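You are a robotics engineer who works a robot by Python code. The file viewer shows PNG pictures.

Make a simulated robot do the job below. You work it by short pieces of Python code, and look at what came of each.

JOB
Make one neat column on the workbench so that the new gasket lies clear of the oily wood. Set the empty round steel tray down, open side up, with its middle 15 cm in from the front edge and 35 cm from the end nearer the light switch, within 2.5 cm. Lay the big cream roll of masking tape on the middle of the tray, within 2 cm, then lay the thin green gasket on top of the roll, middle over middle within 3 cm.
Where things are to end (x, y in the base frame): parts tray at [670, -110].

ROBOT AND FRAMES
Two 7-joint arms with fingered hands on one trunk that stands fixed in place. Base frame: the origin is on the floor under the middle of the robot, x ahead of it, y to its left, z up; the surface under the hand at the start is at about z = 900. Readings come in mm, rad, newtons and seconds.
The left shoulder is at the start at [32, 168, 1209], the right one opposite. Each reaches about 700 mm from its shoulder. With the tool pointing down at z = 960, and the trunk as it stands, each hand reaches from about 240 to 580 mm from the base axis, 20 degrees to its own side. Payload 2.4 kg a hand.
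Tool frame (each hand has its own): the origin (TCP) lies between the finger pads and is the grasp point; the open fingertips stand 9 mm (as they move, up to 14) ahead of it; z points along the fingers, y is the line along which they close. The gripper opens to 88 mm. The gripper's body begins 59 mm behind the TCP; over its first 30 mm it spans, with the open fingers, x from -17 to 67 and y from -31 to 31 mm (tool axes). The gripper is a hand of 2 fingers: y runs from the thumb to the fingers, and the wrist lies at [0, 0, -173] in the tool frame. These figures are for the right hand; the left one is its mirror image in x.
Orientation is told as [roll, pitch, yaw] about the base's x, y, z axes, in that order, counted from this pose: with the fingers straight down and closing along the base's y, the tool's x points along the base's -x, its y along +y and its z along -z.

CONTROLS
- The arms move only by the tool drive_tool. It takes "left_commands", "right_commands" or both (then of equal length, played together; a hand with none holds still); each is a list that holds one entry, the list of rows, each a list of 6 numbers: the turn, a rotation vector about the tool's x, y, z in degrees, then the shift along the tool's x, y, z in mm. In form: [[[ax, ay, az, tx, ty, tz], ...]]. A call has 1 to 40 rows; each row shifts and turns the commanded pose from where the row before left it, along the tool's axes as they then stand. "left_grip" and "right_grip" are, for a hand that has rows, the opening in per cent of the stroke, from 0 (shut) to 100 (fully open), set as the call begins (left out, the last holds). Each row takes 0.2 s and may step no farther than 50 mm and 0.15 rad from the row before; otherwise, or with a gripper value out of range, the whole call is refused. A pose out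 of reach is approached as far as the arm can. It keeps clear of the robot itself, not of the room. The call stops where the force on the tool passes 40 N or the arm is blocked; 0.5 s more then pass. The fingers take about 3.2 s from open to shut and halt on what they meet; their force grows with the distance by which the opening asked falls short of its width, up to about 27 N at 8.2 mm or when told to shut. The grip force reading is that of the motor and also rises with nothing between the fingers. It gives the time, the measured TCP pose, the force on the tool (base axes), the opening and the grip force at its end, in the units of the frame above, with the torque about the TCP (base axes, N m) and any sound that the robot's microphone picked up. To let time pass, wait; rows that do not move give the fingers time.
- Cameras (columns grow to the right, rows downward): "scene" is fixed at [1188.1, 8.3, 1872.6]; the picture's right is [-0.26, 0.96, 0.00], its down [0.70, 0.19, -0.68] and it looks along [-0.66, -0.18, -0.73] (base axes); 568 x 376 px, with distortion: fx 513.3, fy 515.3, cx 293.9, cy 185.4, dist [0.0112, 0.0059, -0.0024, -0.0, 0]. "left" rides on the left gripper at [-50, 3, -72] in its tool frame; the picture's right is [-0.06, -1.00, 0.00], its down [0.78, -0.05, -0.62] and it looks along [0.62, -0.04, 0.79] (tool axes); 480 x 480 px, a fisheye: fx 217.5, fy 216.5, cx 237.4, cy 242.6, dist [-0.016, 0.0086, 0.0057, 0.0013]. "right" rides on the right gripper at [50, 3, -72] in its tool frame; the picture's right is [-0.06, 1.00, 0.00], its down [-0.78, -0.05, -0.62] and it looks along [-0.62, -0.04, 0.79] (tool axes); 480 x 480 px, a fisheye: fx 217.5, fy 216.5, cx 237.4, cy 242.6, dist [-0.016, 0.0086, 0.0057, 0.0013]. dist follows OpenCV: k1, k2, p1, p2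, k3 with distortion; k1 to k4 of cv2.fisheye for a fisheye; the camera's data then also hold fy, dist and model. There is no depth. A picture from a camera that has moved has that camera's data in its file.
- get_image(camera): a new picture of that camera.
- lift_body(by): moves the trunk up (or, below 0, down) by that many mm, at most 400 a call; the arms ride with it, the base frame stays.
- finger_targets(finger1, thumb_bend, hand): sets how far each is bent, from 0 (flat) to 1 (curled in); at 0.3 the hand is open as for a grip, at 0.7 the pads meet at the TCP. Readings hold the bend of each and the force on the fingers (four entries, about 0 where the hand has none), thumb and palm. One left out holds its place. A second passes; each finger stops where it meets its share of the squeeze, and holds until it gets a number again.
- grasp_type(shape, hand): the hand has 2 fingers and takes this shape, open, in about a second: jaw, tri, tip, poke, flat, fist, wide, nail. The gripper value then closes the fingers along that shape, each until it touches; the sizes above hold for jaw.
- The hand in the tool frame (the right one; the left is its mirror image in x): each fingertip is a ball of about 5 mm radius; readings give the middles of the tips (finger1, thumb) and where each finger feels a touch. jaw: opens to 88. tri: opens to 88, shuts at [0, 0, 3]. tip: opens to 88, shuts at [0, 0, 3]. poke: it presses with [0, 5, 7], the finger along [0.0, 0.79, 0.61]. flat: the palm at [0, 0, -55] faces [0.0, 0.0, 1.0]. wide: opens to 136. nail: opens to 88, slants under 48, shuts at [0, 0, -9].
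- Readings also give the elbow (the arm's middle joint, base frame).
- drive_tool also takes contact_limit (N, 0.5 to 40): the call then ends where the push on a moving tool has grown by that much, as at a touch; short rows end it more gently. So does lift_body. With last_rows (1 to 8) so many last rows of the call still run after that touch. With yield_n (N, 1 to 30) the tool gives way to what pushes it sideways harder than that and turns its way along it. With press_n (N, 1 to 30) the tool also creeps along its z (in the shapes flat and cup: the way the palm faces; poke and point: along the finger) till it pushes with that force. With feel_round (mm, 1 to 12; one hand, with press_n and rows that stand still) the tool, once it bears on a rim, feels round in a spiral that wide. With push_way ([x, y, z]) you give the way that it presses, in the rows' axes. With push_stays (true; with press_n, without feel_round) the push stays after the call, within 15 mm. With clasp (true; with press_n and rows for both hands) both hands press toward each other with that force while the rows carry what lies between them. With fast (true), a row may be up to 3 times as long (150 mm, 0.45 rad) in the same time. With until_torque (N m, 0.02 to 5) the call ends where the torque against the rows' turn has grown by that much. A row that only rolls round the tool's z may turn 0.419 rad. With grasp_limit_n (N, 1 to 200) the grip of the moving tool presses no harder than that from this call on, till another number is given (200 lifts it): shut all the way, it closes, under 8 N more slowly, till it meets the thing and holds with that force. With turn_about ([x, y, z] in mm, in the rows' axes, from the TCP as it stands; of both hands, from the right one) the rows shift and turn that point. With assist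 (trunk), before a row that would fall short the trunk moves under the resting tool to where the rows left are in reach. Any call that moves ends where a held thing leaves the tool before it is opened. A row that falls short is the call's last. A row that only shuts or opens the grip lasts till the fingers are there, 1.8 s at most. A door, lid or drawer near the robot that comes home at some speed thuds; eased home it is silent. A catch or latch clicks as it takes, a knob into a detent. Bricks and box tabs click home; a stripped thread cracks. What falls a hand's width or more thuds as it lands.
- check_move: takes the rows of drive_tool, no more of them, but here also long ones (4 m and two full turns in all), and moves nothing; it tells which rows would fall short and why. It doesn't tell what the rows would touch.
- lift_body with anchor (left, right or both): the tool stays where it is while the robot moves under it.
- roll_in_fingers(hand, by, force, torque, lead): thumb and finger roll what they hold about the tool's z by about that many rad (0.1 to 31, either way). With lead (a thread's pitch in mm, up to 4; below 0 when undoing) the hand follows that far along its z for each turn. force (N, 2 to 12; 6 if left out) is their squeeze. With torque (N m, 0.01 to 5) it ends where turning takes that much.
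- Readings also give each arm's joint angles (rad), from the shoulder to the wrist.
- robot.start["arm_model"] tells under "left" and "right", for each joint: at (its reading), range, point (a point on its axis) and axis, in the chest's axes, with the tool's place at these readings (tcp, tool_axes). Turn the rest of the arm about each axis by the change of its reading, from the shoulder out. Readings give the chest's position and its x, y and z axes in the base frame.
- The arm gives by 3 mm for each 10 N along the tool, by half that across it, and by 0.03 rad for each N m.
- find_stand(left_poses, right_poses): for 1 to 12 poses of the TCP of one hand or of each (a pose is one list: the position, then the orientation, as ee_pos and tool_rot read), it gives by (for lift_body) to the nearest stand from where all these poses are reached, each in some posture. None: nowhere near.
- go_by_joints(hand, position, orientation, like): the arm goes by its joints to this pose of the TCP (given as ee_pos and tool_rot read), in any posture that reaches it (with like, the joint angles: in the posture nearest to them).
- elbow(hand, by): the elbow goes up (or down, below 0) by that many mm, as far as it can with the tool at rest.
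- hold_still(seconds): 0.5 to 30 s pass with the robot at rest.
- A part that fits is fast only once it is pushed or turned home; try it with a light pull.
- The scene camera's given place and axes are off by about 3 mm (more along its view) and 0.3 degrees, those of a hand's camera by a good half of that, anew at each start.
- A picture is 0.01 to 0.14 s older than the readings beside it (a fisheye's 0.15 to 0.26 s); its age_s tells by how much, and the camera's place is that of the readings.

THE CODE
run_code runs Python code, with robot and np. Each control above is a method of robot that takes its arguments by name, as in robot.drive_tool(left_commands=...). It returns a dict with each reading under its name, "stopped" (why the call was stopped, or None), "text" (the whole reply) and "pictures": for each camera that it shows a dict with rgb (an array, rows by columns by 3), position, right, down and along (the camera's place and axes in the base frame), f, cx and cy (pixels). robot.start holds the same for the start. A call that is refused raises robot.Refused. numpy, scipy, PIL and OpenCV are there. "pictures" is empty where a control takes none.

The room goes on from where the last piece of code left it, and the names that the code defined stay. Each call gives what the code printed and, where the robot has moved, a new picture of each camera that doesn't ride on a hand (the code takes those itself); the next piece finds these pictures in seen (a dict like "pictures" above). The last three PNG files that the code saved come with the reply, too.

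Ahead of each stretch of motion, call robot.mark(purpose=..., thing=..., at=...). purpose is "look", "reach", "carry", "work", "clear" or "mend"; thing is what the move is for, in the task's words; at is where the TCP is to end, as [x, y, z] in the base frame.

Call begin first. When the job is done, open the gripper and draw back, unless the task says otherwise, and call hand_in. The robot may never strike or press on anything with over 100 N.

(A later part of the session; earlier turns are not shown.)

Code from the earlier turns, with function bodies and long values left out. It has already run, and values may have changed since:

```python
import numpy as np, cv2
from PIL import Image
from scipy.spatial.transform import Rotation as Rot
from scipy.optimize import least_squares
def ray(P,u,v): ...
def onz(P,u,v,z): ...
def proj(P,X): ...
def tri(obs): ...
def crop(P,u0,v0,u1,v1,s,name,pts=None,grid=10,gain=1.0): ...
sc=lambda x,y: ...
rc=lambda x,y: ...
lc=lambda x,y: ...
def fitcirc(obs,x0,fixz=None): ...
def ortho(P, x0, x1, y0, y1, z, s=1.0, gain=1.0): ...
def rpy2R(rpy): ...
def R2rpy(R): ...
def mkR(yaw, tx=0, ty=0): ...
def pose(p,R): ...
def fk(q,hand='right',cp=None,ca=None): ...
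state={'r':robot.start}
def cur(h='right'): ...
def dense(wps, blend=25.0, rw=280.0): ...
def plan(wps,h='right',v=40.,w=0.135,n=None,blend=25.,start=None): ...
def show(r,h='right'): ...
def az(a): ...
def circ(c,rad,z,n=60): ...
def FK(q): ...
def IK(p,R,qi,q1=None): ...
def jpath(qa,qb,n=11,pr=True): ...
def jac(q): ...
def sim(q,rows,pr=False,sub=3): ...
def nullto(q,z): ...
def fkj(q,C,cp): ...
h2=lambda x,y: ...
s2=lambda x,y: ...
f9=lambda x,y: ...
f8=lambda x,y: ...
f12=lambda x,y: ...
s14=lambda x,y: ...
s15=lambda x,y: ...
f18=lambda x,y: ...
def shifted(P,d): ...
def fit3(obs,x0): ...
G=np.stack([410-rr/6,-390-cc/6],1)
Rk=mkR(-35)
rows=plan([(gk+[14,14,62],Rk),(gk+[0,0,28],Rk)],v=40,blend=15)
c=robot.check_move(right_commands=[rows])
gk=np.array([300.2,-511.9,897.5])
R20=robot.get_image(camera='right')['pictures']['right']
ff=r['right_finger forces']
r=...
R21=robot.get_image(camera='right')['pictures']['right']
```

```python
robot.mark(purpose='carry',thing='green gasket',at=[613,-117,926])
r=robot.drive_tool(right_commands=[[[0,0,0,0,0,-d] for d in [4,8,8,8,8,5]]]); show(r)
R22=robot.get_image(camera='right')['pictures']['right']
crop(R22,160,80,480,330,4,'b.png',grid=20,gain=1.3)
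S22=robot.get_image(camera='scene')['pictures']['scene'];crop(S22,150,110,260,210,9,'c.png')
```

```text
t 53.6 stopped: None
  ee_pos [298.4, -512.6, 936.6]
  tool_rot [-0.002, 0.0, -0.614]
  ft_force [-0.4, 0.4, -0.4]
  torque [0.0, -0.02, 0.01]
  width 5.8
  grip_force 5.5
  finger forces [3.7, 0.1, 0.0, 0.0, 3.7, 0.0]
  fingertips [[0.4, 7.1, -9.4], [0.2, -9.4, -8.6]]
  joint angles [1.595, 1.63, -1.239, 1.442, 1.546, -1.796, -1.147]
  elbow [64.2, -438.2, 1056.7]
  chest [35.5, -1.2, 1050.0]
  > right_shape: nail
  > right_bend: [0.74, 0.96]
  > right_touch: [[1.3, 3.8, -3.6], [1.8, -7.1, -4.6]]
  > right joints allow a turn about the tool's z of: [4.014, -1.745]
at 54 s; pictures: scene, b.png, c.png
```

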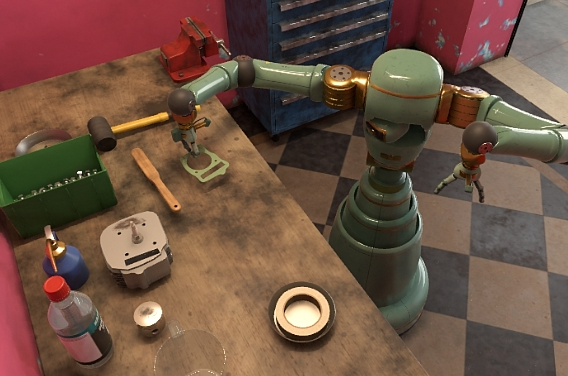

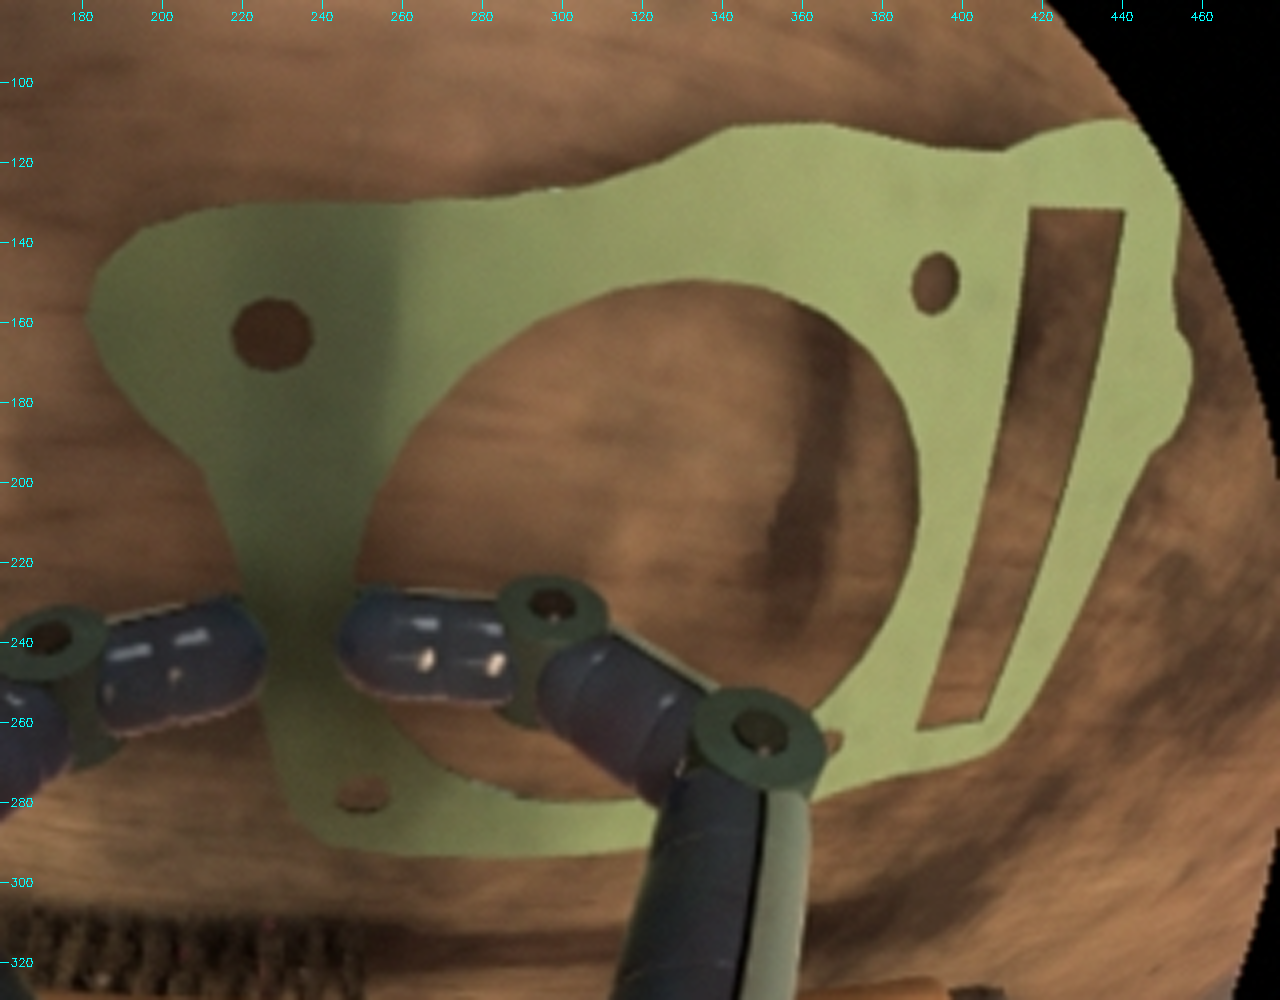

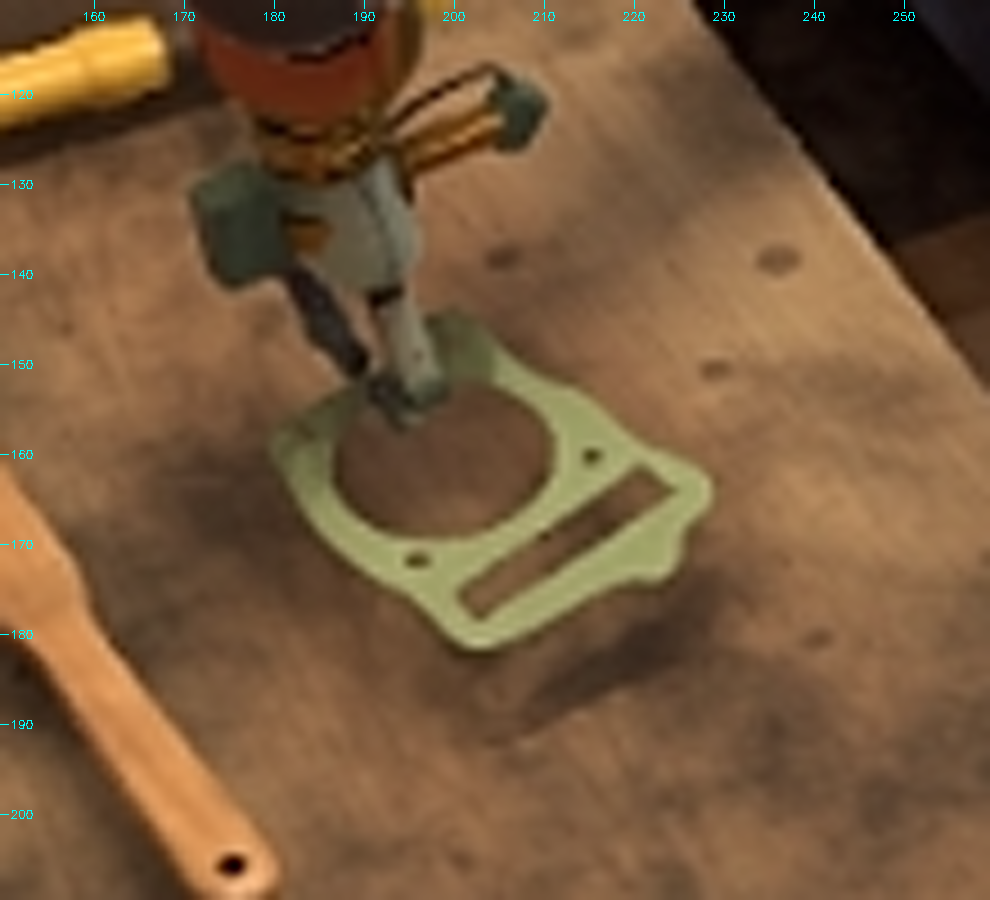

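```python
GM=np.array([328.7,-466.3,0])
MP=np.array([[277.3,-493,0],[321.8,-523,0],[312.7,-441,0],[312.7,-426.3,0],[320.8,-412.5,0],[381,-453.7,0],[371.5,-464.2,0]])-GM
f22=lambda x,y:(160+x/4-.5,80+y/4-.5)
def pnp(P,idx,uv,x0):
    s=least_squares(lambda x:(proj(P,Rot.from_rotvec(x[3:]).apply(MP[idx])+x[:3])-np.array(uv)).ravel(),x0);print('rms',np.sqrt(np.mean(s.fun**2)).round(2));return s.x[:3],Rot.from_rotvec(s.x[3:]).as_matrix()
c,Rgk=pnp(R22,list(range(7)),[f22(*p) for p in [(272,334),(362,795),(936,283),(1030,208),(1126,210),(984,720),(917,731)]],[328,-466,940,0,0,0])
p,R=cur();ct=R.T@(c-p);nt=R.T@Rgk[:,2];Rgt=R.T@Rgk;print(c,ct,nt)
GP=np.c_[G[::40],np.zeros(len(G[::40]))]+[0.5,1.0,0]-GM; GT=GP@Rgt.T+ct
rollc=np.array([667.2,-112,927.8]); grip_t=np.array([0,-1.5,-4.])
for T in [12,13,14,15,16,18]:
    Rp=mkR(-87,-T); Rflat=mkR(-87)
    v=Rflat@(ct-grip_t);v[2]=0
    tcp=rollc-v+[0,0,3.5]-Rp@grip_t
    W=GT@Rp.T+tcp;rad=np.linalg.norm(W[:,:2]-rollc[:2],axis=1)
    rows=plan([(p+[18,22,6],R),(tcp+[-14,-14,20],Rp),(tcp+[0,0,8],Rp),(tcp,Rp)],v=28,blend=10)
    o=sim(state['r']['right_joint angles'],rows)
    print(T,tcp.round(1),'min z on roll',W[rad<56.5,2].min().round(1),'min z',W[:,2].min().round(1),'q4',o[-1,3].round(2),len(rows),robot.check_move(right_commands=[rows])['text'].split('\n')[0])
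```

```text
rms 0.21
[ 322.38632405 -466.60986653  937.60870915] [ 6.89160078 51.40743099 -1.11152617] [ 0.00547681  0.04202185 -0.99910168]
12 [ 617.  -121.5  927.7] min z on roll 930.1 min z 928.1 q4 0.38 20 right hand would fall short: row 19 (row 19: the arm is stretched; short by 12.0 mm and 0.0 rad; no clear posture reaches the last pose from here; it does with the tool turned by [0.384, -0.349, 0.07] rad about the base axes; with assist the robot looks for a place from which the rows are in reach)
13 [ 617.1 -121.5  927.7] min z on roll 930.0 min z 927.8 q4 0.06 20 right hand would fall short: row 19 (row 19: the arm is stretched; short by 6.0 mm and 0.0 rad; no clear posture reaches the last pose from here; it does with the tool turned by [0.017, -0.262, 0.0] rad about the base axes; with assist the robot looks for a place from which the rows are in reach)
14 [ 617.1 -121.5  927.8] min z on roll 930.0 min z 927.6 q4 0.23 20 right hand would fall short: row 19 (row 19: the arm is stretched; short by 4.0 mm and 0.0 rad; no clear posture reaches the last pose from here; it does with the tool turned by [0.017, -0.262, 0.0] rad about the base axes; with assist the robot looks for a place from which the rows are in reach)
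15 [ 617.2 -121.5  927.8] min z on roll 929.9 min z 927.4 q4 0.32 20 every row is in reach
16 [ 617.3 -121.5  927.9] min z on roll 929.8 min z 927.1 q4 0.44 20 every row is in reach
18 [ 617.4 -121.5  928. ] min z on roll 929.7 min z 926.6 q4 0.58 20 every row is in reach
at 54 s; pictures: scene
```

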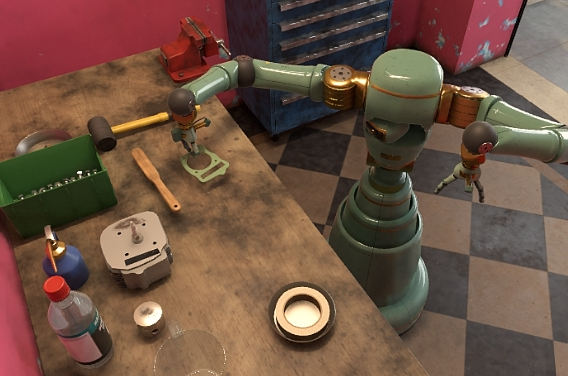

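```python
Rp=mkR(-87,-15.5); tcp=np.array([615.5,-121.5,926.3])
robot.mark(purpose='carry',thing='green gasket',at=[float(x) for x in tcp])
rows=plan([(p+[18,22,6],R),(tcp+[-16,-16,22],Rp),(tcp+[-1,0,9],Rp)],v=24,blend=10)
c=robot.check_move(right_commands=[rows]);print(len(rows),c['text'])
if 'every row' in c['text']:
    r=robot.drive_tool(right_commands=[rows]); show(r)
    R23=robot.get_image(camera='right')['pictures']['right']
    crop(R23,160,80,480,330,4,'b.png',pts=proj(R23,np.vstack([circ(rollc,56.2,927.8),circ(rollc,37.2,927.8)])),grid=20,gain=1.1)
    S23=robot.get_image(camera='scene')['pictures']['scene'];crop(S23,245,250,355,360,9,'c.png')
```

```text
23 every row is in reach
right fingertips at the last pose, as now bent (base frame): [[619.0, -120.0, 944.0], [602.0, -121.0, 940.0]]
t 58.3 stopped: stopped in row 22 (right hand): the held thing left the tool; the commanded pose is now the measured one
  ee_pos [606.5, -129.7, 943.8]
  tool_rot [0.264, -0.005, -1.509]
  ft_force [0.9, -0.8, 0.0]
  torque [-0.03, -0.01, -0.01]
  width 0.0
  grip_force 2.7
  finger forces [0.1, 0.1, 0.0, 0.0, 0.0, 0.0]
  fingertips [[-0.5, 2.4, -8.3], [0.4, -5.3, -8.3]]
  joint angles [1.735, 0.23, -1.264, 0.653, 1.246, -1.536, 0.332]
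  elbow [322.8, -203.8, 1066.3]
  chest [36.8, -0.7, 1050.3]
  > right_shape: nail
  > right_bend: [0.77, 0.91]
  > right joints allow a turn about the tool's z of: [2.618, -3.316]
  > stopped in row 22 (right hand): the held thing left the tool; the commanded pose is now the measured one
at 58 s; pictures: scene, b.png, c.png
```

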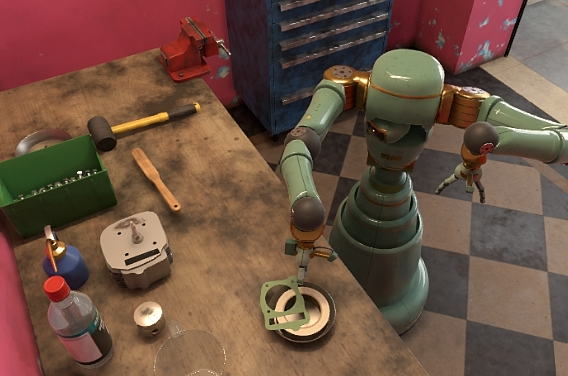

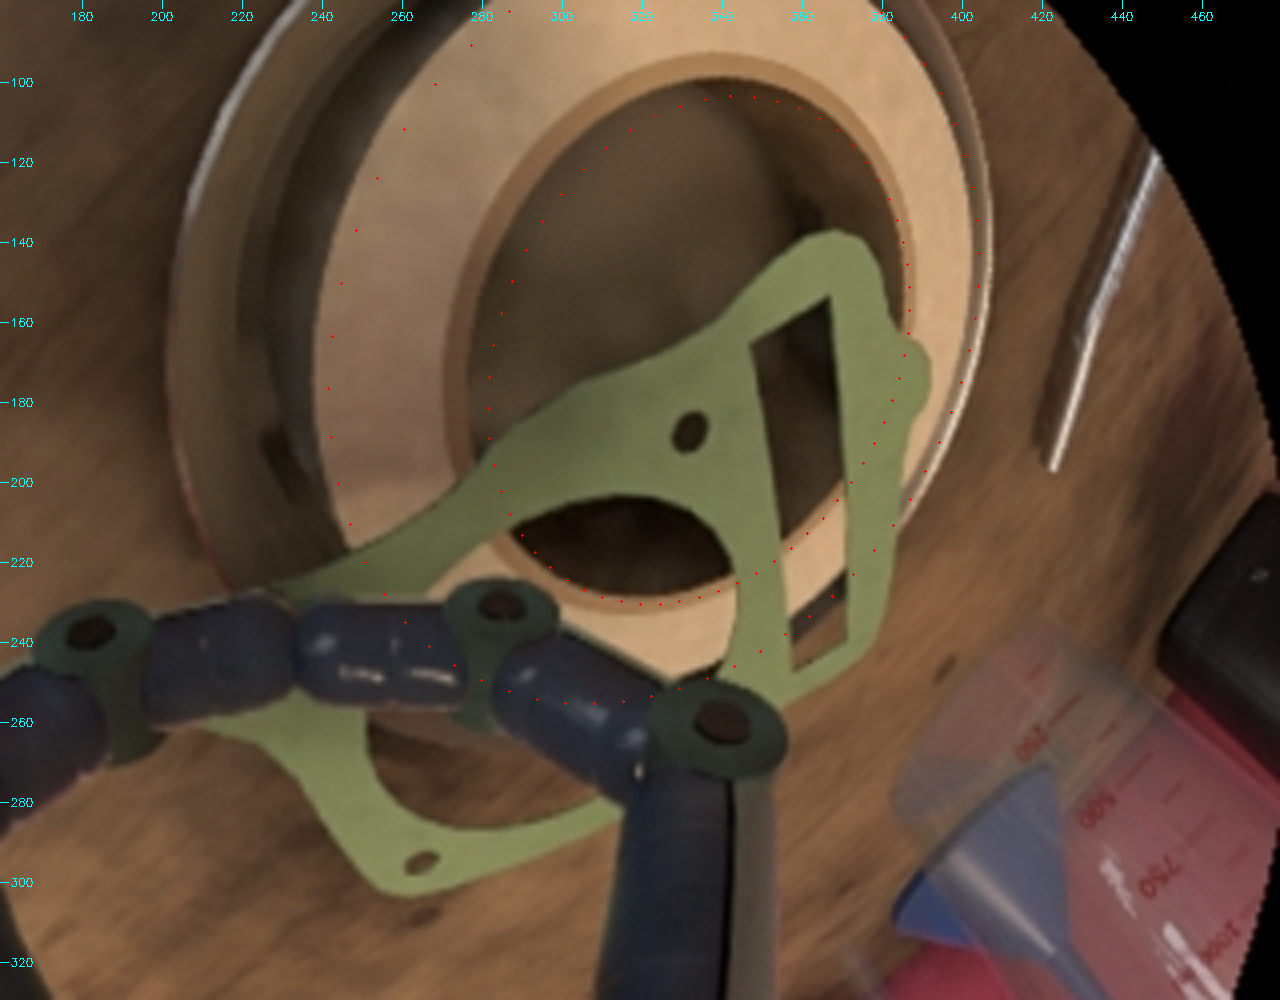

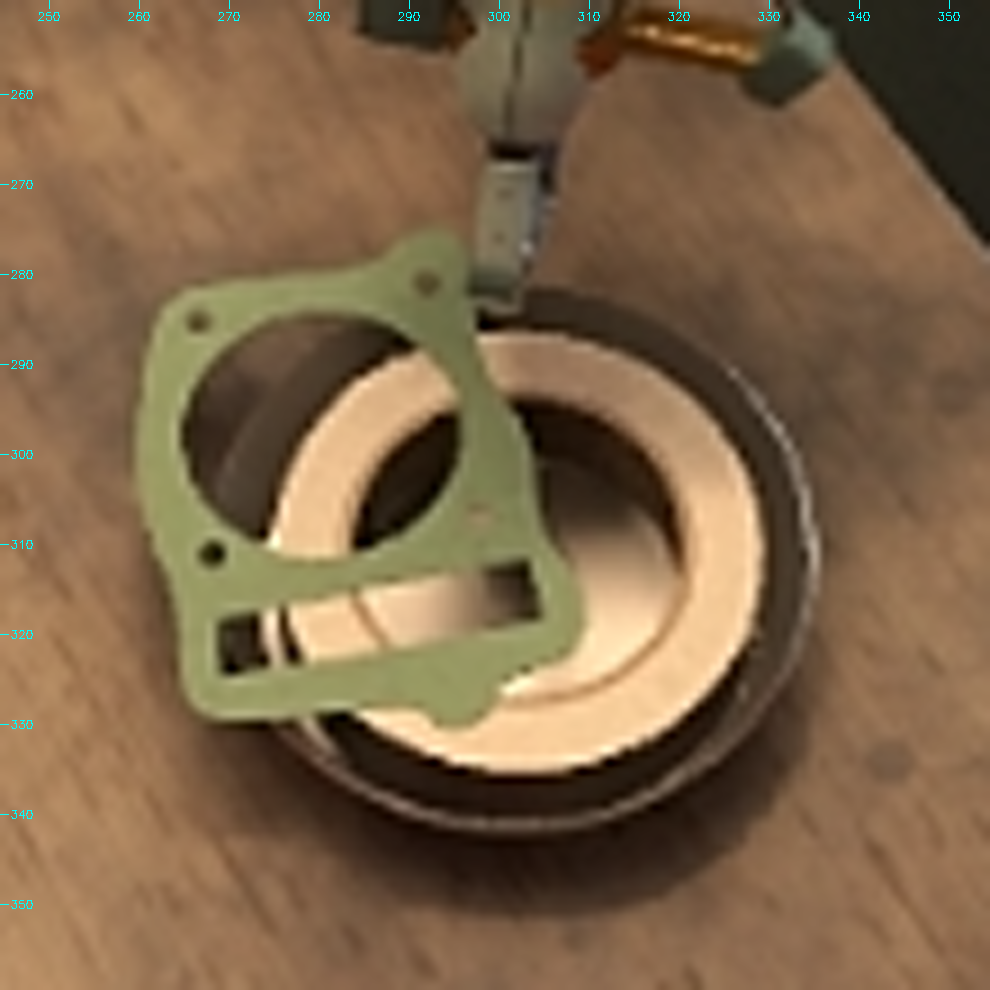

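```python
R24=robot.get_image(camera='right')['pictures']['right'];print(R24['position'],R23['position'],np.abs(R24['rgb'].astype(int)-R23['rgb']).mean())
c1,Rg1=pnp(R23,[1,2,3,4,5,6],[f22(*p) for p in [(421,863),(690,432),(750,345),(830,296),(847,642),(791,672)]],[645,-148,928,0,0,-0.6]);print(c1,np.degrees(Rot.from_matrix(Rg1).as_euler('zyx')))
uvs=[s15(*p) for p in [(427,284),(198,320),(480,517),(531,560),(541,618),(224,676),(216,620)]]
s=least_squares(lambda x:(proj(shifted(S23,[1.2,3.5,0]),Rot.from_rotvec([0,0,x[2]]).apply(MP)+[x[0],x[1],928.5])-np.array(uvs)).ravel(),[645,-148,-0.6]);print('scene',s.x[:2],np.degrees(s.x[2]),np.abs(s.fun).max())
o23=[f22(*p) for p in [(345,540),(320,450),(313,370),(330,250),(375,130),(440,30),(900,35),(945,120),(972,240),(965,360),(940,440)]]
i23=[f22(*p) for p in [(470,440),(472,330),(510,220),(570,140),(640,92),(720,77),(790,95),(860,165),(897,260),(902,320),(530,548),(590,590),(650,597),(720,577),(815,510)]]
print(fit3([(R23,o23)],[666,-113,925,0,0]),fitcirc([(R23,o23)],[666,-113,56],927.8),fitcirc([(R23,i23)],[666,-113,37],927.8))
t23=[f22(*p) for p in [(225,580),(180,470),(166,350),(185,210),(240,85),(300,5),(915,10),(965,110),(992,230),(985,350),(950,450)]]
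print(fitcirc([(R23,t23)],[666,-113,70],922.5),fitcirc([(R23,t23)],[666,-113,70],924))
W=GP@Rg1.T+c1
a=ortho(shifted(S23,[1.2,3.5,0]),560,760,-230,-30,928.3,5)
Image.fromarray(a).save('a.png')
```

```text
[ 586.3  -79.6 1012.9] [ 586.3  -79.6 1012.9] 1.191556712962963
rms 0.16
[ 662.27796012 -150.313187    928.57969373] [-2.96936580e+01 -1.08041166e-01  9.43889694e-03]
scene [ 664.85920621 -153.25993174] -29.433267843338896 0.8374150519134105
(array([ 6.64765e+02, -1.09851e+02,  9.29804e+02,  1.90000e-02,
        6.50000e-02]), np.float64(0.1991778413940658)) (array([ 665.5, -111.8,   56.6]), np.float64(0.85)) (array([ 664.2, -110.3,   37.1]), np.float64(0.47))
(array([ 665.1, -116. ,   71. ]), np.float64(1.04)) (array([ 663.8, -115.4,   69.8]), np.float64(1.02))
at 58 s; pictures: a.png
```

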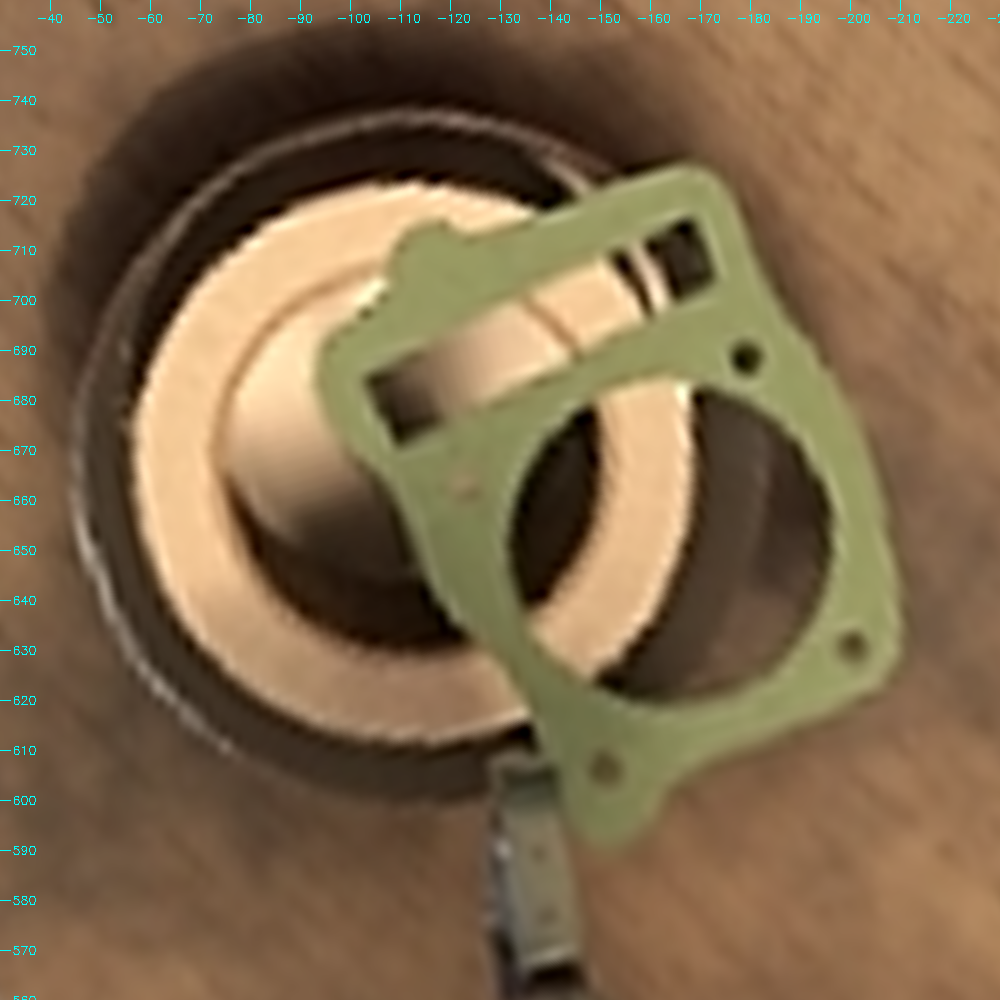

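```python
Rq=Rot.from_euler('z',3,degrees=True).as_matrix()@Rot.from_euler('x',11,degrees=True).as_matrix()@mkR(0,0,-38)
th=np.array([0,-22,-8.7]); b0=np.array([664.2,-215,934.])
t0_=b0-Rq@th; print(t0_, 'finger1 at',t0_+Rq@np.array([0,22,-8.7]))
robot.mark(purpose='mend',thing='green gasket',at=[float(x) for x in t0_])
p,R=cur()
rows=plan([(t0_+[-4,2,24],Rq),(t0_,Rq)],v=22,blend=8)
o=sim(state['r']['right_joint angles'],rows,True)
c=robot.check_move(right_commands=[rows+plan([(t0_+[1,42,-3],Rq)],start=(t0_,Rq))]);print(len(rows),c['text'])
if 'every row' in c['text']:
    r=robot.drive_tool(right_commands=[rows],right_grip=38); show(r)
    R25=robot.get_image(camera='right')['pictures']['right']
    crop(R25,100,110,420,330,4,'b.png',grid=20,gain=1.3)
    S25=robot.get_image(camera='scene')['pictures']['scene'];crop(S25,235,250,345,360,9,'c.png')
```

```text
[ 668.3502154  -191.84713828  931.46806274] finger1 at [ 661.93952652 -171.86759651  942.3955958 ]
[ 606. -131.  947.] [ 1.73  0.24 -1.27  0.67  1.24 -1.52  0.29] [ 322. -205. 1066.] [0.009 0.047]
[ 610. -135.  948.] [ 1.73  0.26 -1.28  0.69  1.23 -1.5   0.2 ] [ 321. -210. 1066.] [0.025 0.05 ]
[ 615. -141.  949.] [ 1.73  0.28 -1.29  0.73  1.22 -1.46  0.08] [ 320. -216. 1064.] [0.037 0.053]
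[ 620. -146.  950.] [ 1.73  0.31 -1.3   0.76  1.21 -1.42 -0.04] [ 319. -223. 1063.] [0.038 0.056]
[ 625. -151.  951.] [ 1.72  0.33 -1.3   0.78  1.21 -1.38 -0.16] [ 317. -230. 1062.] [0.039 0.059]
[ 630. -156.  953.] [ 1.72  0.36 -1.3   0.8   1.21 -1.33 -0.29] [ 316. -236. 1060.] [0.04  0.061]
[ 635. -162.  954.] [ 1.71  0.38 -1.3   0.82  1.21 -1.29 -0.43] [ 314. -242. 1059.] [0.042 0.062]
[ 640. -167.  955.] [ 1.7   0.4  -1.3   0.82  1.22 -1.24 -0.57] [ 312. -247. 1057.] [0.045 0.062]
[ 645. -172.  956.] [ 1.7   0.42 -1.29  0.82  1.23 -1.19 -0.73] [ 311. -251. 1056.] [0.05  0.061]
[ 650. -178.  957.] [ 1.69  0.43 -1.28  0.8   1.26 -1.15 -0.89] [ 310. -254. 1054.] [0.058 0.059]
[ 655. -183.  958.] [ 1.68  0.43 -1.27  0.76  1.29 -1.11 -1.07] [ 310. -256. 1053.] [0.073 0.056]
[ 660. -188.  959.] [ 1.68  0.43 -1.24  0.71  1.33 -1.08 -1.27] [ 310. -255. 1053.] [0.104 0.05 ]
[ 664. -191.  944.] [ 1.65  0.42 -1.24  0.67  1.34 -1.04 -1.34] [ 311. -252. 1046.] [0.091 0.046]
[ 666. -191.  935.] [ 1.64  0.41 -1.24  0.65  1.35 -1.02 -1.36] [ 312. -250. 1042.] [0.03  0.044]
14 every row is in reach
right fingertips at the last pose, as now bent (base frame): [[662.0, -150.0, 935.0], [663.0, -158.0, 934.0]]
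t 62.2 stopped: None
  ee_pos [666.1, -193.5, 930.3]
  tool_rot [0.247, -0.651, -0.102]
  ft_force [0.8, -1.2, 0.0]
  torque [-0.03, -0.01, 0.02]
  width 32.6
  grip_force 0.1
  finger forces [0.0, 0.0, 0.0, 0.0, 0.1, 0.0]
  fingertips [[-0.6, 21.6, -8.7], [0.0, -22.3, -9.2]]
  joint angles [1.611, 0.422, -1.178, 0.693, 1.292, -1.038, -1.337]
  elbow [308.8, -257.3, 1034.6]
  chest [36.6, -0.5, 1050.3]
  > right_shape: nail
  > right_bend: [0.58, 0.42]
  > right joints allow a turn about the tool's z of: [4.363, -1.571]
at 62 s; pictures: scene, b.png, c.png
```

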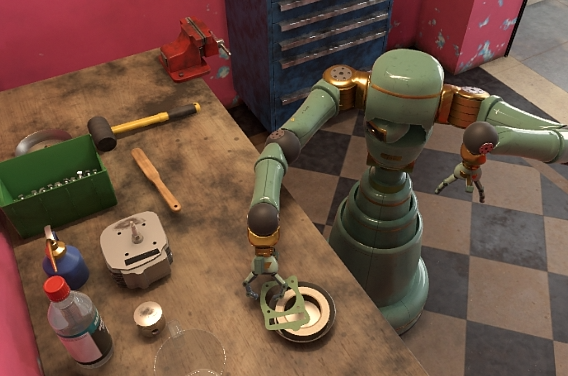

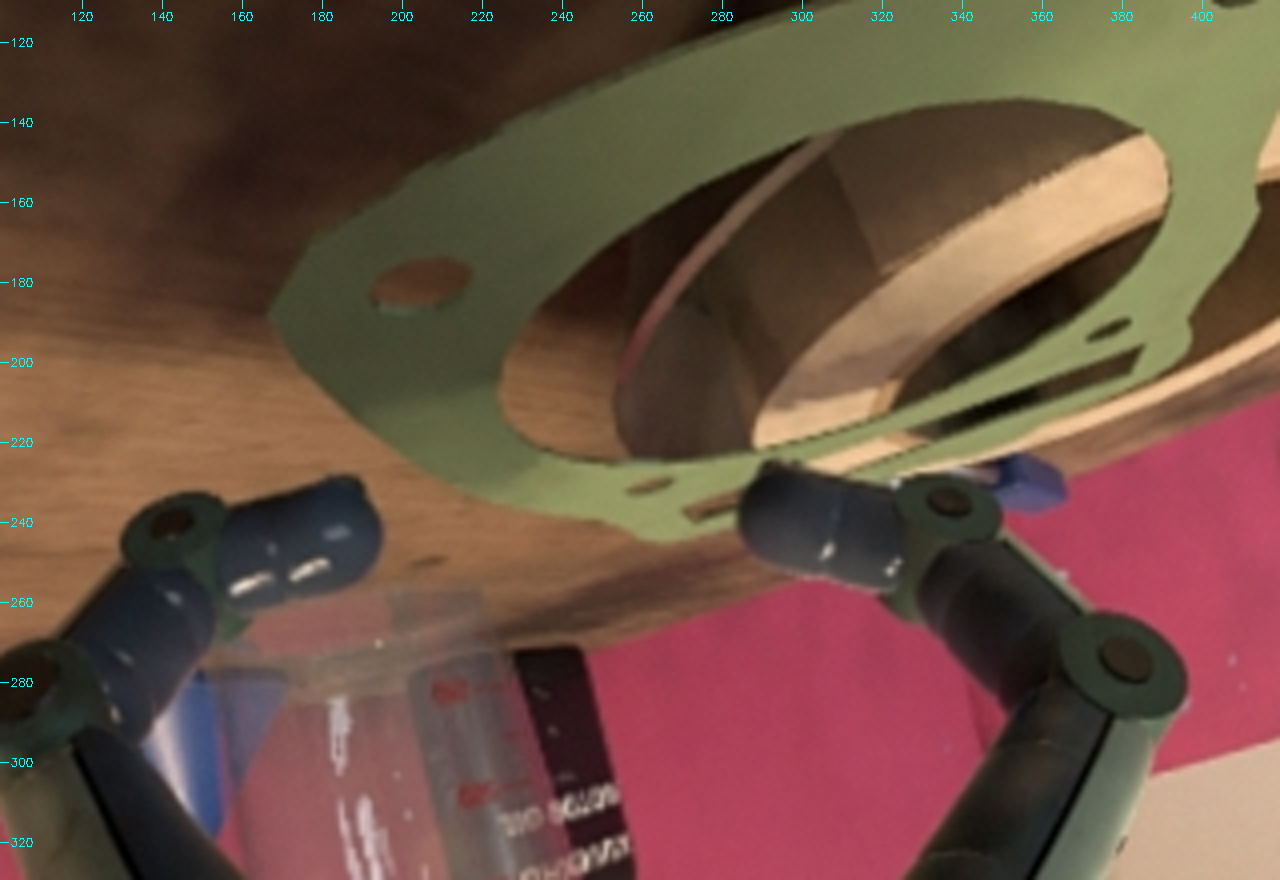

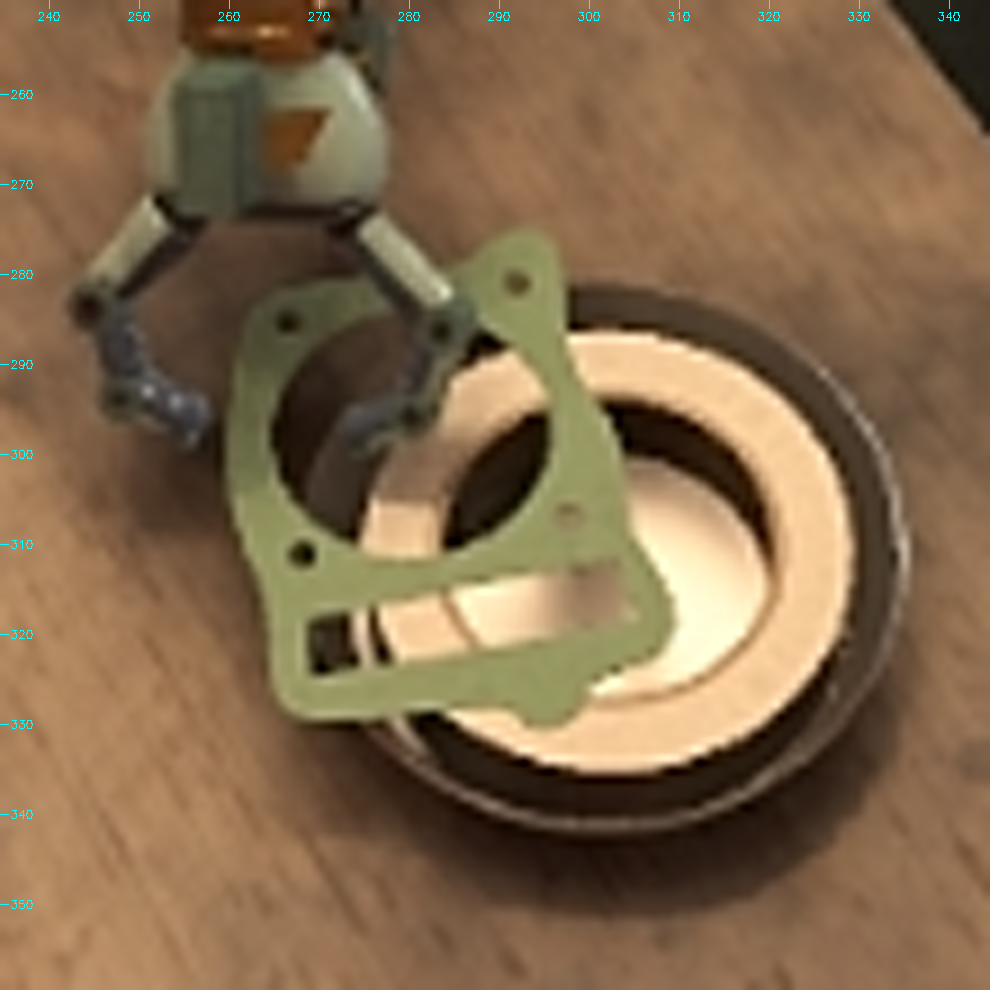

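```python
f25=lambda x,y:(100+x/4-.5,110+y/4-.5)
MP=np.vstack([MP[:7],np.array([361.6,-477,0])-GM])
c2,Rg2=pnp(R25,[1,2,7,3,4,5,6],[f25(*p) for p in [(421,285),(1109,329),(649,486),(1146,343),(1131,371),(692,521),(680,507)]],[663,-151,928,0,0,-0.52]);print(c2,np.degrees(Rot.from_matrix(Rg2).as_euler('zyx')))
p,R=cur();th=np.array([0,-22.1,-8.9]);b=p+R@th;print('thumb ball',b,'px',(proj(R25,b)[0]-[100,110]+.5)*4)
ed=np.array([onz(R25,*f25(*q),c2[2]) for q in [(268,315),(300,366),(360,424),(430,476),(500,503),(600,520)]]);print(ed.round(1))
print('roll edge',np.array([onz(R25,*f25(*q),c2[2]-0.8) for q in [(752,437),(775,385),(830,320),(900,265),(1000,203),(1130,135)]]).round(1))
for z in [922.5,924]:
    X=np.array([onz(R25,*f25(*q),z) for q in [(622,452),(613,405),(630,335),(680,260),(750,190),(810,138)]]);print(z,np.linalg.norm(X[:,:2]-[664.8,-114.6],axis=1).round(1))
W=GP@Rg2.T+c2
crop(R25,100,110,420,330,4,'b.png',pts=proj(R25,np.vstack([circ([664.8,-114.6],70.3,923.3,120),circ([666,-111.5],56.2,927.8,120),[b]])),grid=20,gain=1.3)
```

```text
rms 0.26
[ 659.79590532 -154.12677845  928.82226561] [-29.5640779    0.62821341  -0.04246287]
thumb ball [ 661.75138019 -216.78351179  932.86662901] px [313.70041018 545.65966815]
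[[ 625.5 -209.4  928.8]
 [ 632.9 -209.4  928.8]
 [ 644.9 -207.7  928.8]
 [ 661.2 -204.1  928.8]
 [ 675.7 -197.9  928.8]
 [ 694.1 -185.2  928.8]]
roll edge [[ 674.5 -167.8  928. ]
 [ 658.8 -168.9  928. ]
 [ 645.4 -167.1  928. ]
 [ 637.  -163.4  928. ]
 [ 628.9 -157.5  928. ]
 [ 620.5 -149.3  928. ]]
922.5 [70.  69.1 69.5 69.6 69.3 69.3]
924 [69.5 69.6 70.8 71.3 71.3 71.4]
at 62 s; pictures: b.png
```

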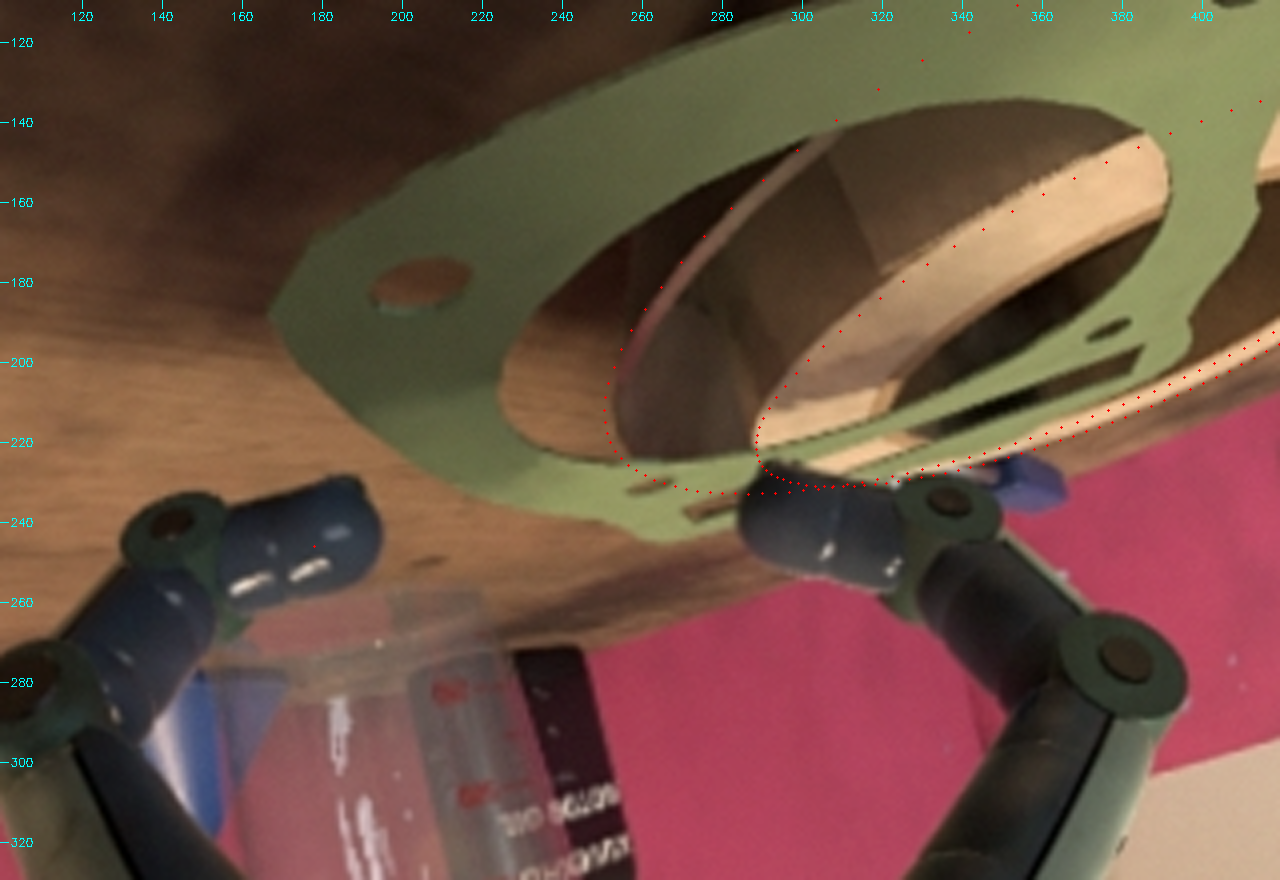

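```python
p,R=cur(); e=p+[2.5,40,-1.5]
robot.mark(purpose='mend',thing='green gasket',at=[float(x) for x in e])
r=robot.drive_tool(right_commands=[plan([(p+[0.7,4,-1.8],R),(e,R)],v=4.5,blend=1)]); show(r);print(e)
R26=robot.get_image(camera='right')['pictures']['right']
crop(R26,100,110,420,330,4,'b.png',grid=20,gain=1.3)
S26=robot.get_image(camera='scene')['pictures']['scene'];crop(S26,245,250,355,360,9,'c.png')
```

```text
t 64.8 stopped: None
  ee_pos [669.4, -152.5, 930.4]
  tool_rot [0.248, -0.651, -0.103]
  ft_force [0.6, 0.6, -0.4]
  torque [0.0, 0.03, 0.0]
  width 32.6
  grip_force 0.0
  finger forces [0.0, 0.0, 0.0, 0.1, 0.1, 0.0]
  fingertips [[-0.6, 21.6, -8.7], [0.0, -22.3, -9.2]]
  joint angles [1.613, 0.346, -1.194, 0.695, 1.237, -1.033, -1.243]
  elbow [313.7, -233.9, 1034.9]
  chest [36.7, -0.2, 1050.3]
  > right_shape: nail
  > right_bend: [0.58, 0.42]
  > right joints allow a turn about the tool's z of: [4.363, -1.745]
[ 668.6 -153.5  928.8]
at 65 s; pictures: scene, b.png, c.png
```

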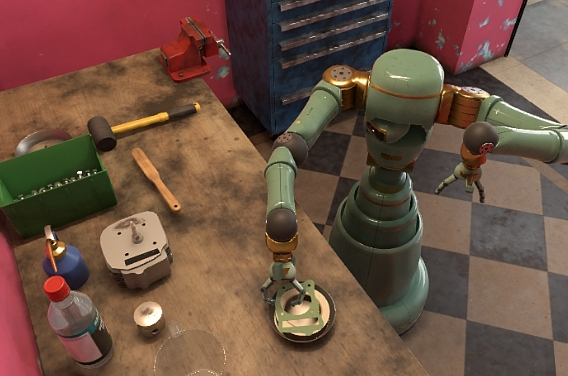

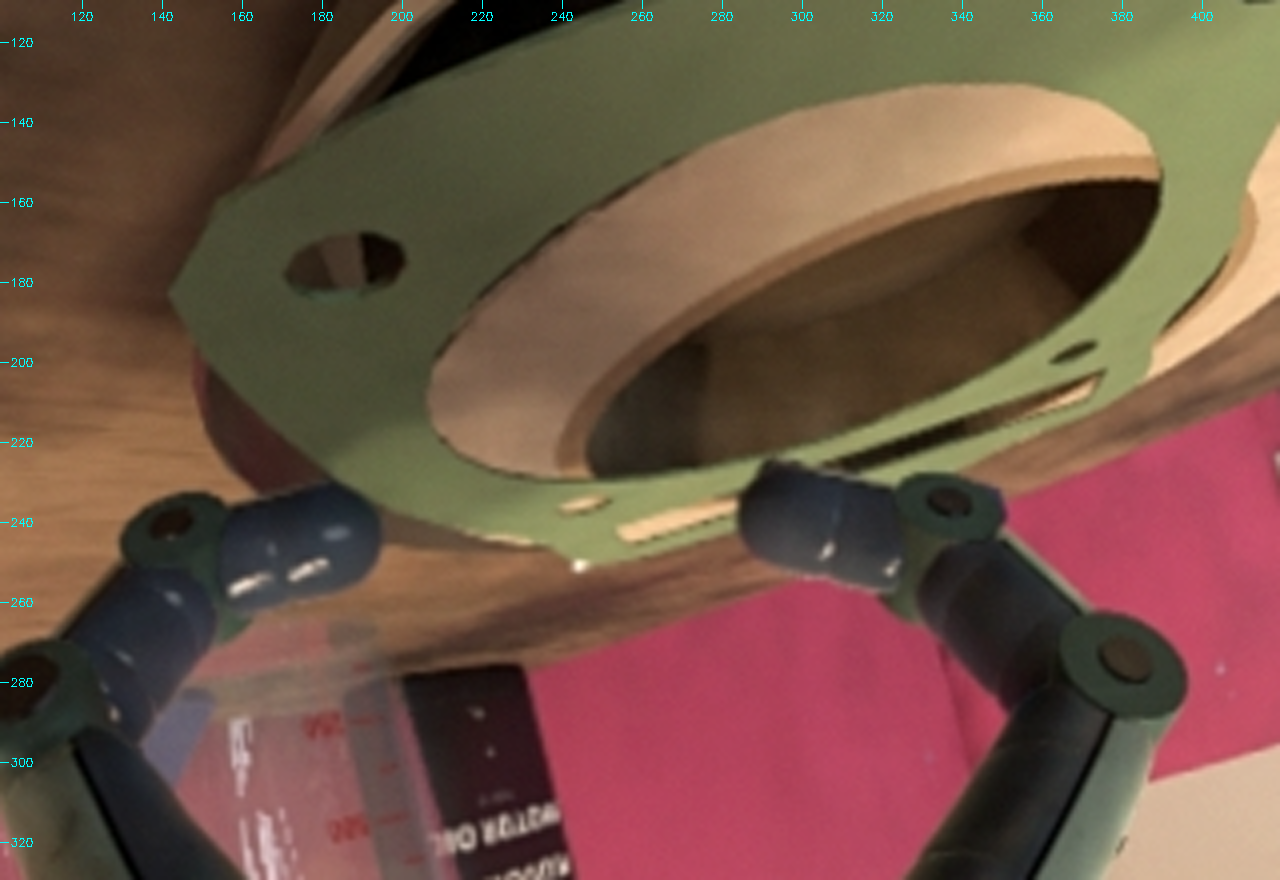

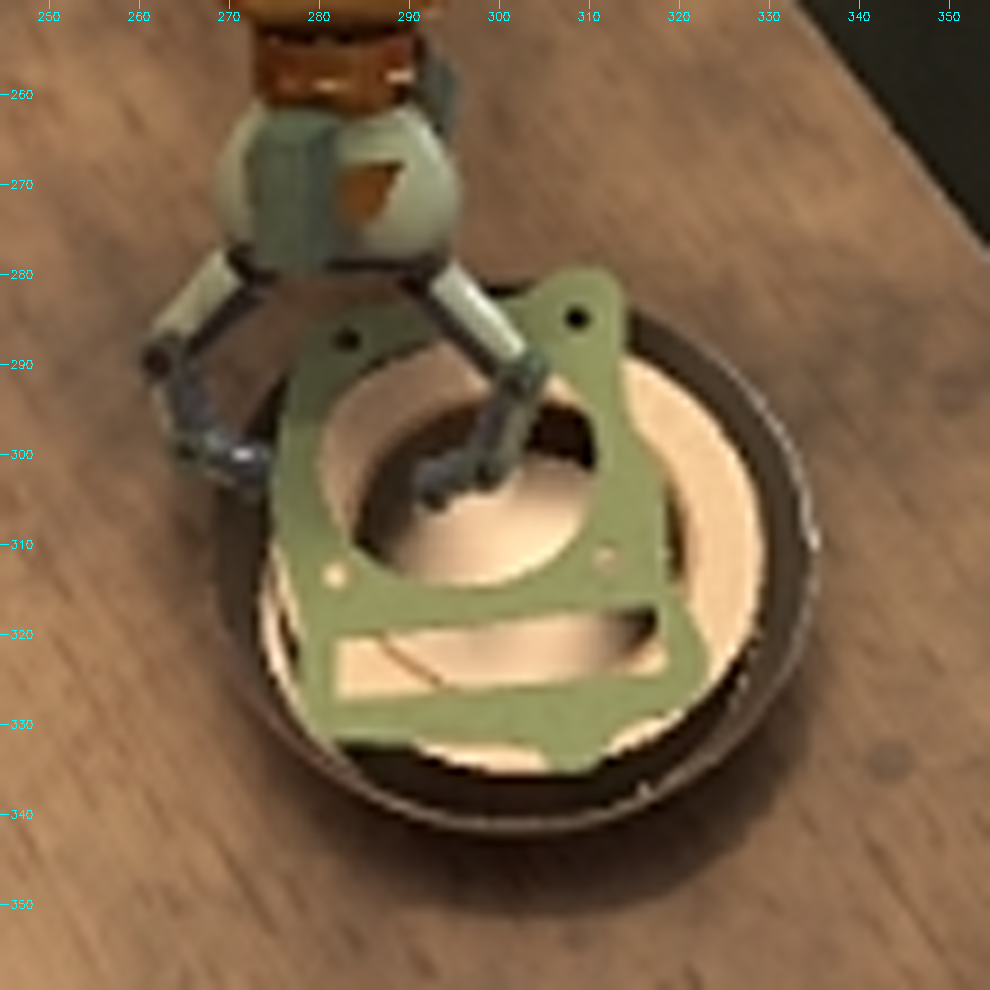

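```python
p,R=cur(); fin=np.array([500,-270,1030.])
robot.mark(purpose='clear',thing='green gasket',at=[float(x) for x in fin])
r=robot.drive_tool(right_commands=[plan([(p+[0,-11,1.5],R),(p+[-18,-22,40],R)],v=11,blend=3)]); show(r)
rows=plan([(fin,mkR(0,0,-32))],v=32); c=robot.check_move(right_commands=[rows]);print(c['text'])
if 'every row' in c['text']:
    r=robot.drive_tool(right_commands=[rows],right_grip=100); show(r)
R27=robot.get_image(camera='right')['pictures']['right']
crop(R27,270,60,430,220,6,'b.png',grid=20,gain=1.3)
S27=robot.get_image(camera='scene')['pictures']['scene'];crop(S27,245,250,355,360,9,'c.png')
Image.fromarray(ortho(shifted(S27,[1.2,3.5,0]),570,770,-210,-10,928.3,5)).save('a.png')
```

```text
t 67.0 stopped: None
  ee_pos [650.0, -175.2, 969.9]
  tool_rot [0.248, -0.651, -0.103]
  ft_force [-0.3, 0.6, -0.2]
  torque [-0.01, 0.0, -0.02]
  width 32.6
  grip_force 0.2
  finger forces [0.0, 0.0, 0.0, 0.0, 0.0, 0.1]
  fingertips [[-0.6, 21.6, -8.7], [0.0, -22.3, -9.2]]
  joint angles [1.682, 0.492, -1.25, 0.897, 1.3, -1.114, -1.168]
  elbow [302.7, -272.3, 1053.6]
  chest [36.5, -0.5, 1050.8]
  > right_shape: nail
  > right_bend: [0.58, 0.42]
  > right joints allow a turn about the tool's z of: [4.189, -1.745]
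every row is in reach
right fingertips at the last pose, as now bent (base frame): [[496.0, -248.0, 1038.0], [496.0, -292.0, 1038.0]]
t 69.7 stopped: None
  ee_pos [501.9, -269.9, 1028.2]
  tool_rot [-0.006, -0.556, 0.014]
  ft_force [0.9, -0.1, 0.6]
  torque [-0.01, -0.04, 0.03]
  width 87.9
  grip_force 0.0
  finger forces [0.0, 0.0, 0.1, 0.1, 0.0, 0.0]
  fingertips [[0.3, 49.6, 4.2], [-0.3, -49.1, 2.8]]
  joint angles [1.801, 1.028, -1.199, 1.663, 1.335, -1.564, -0.99]
  elbow [213.7, -387.2, 1069.8]
  chest [36.6, -0.0, 1044.1]
  > right_shape: nail
  > right_bend: [0.3, 0.3]
  > right joints allow a turn about the tool's z of: [4.014, -1.92]
at 70 s; pictures: scene, b.png, c.png, a.png
```

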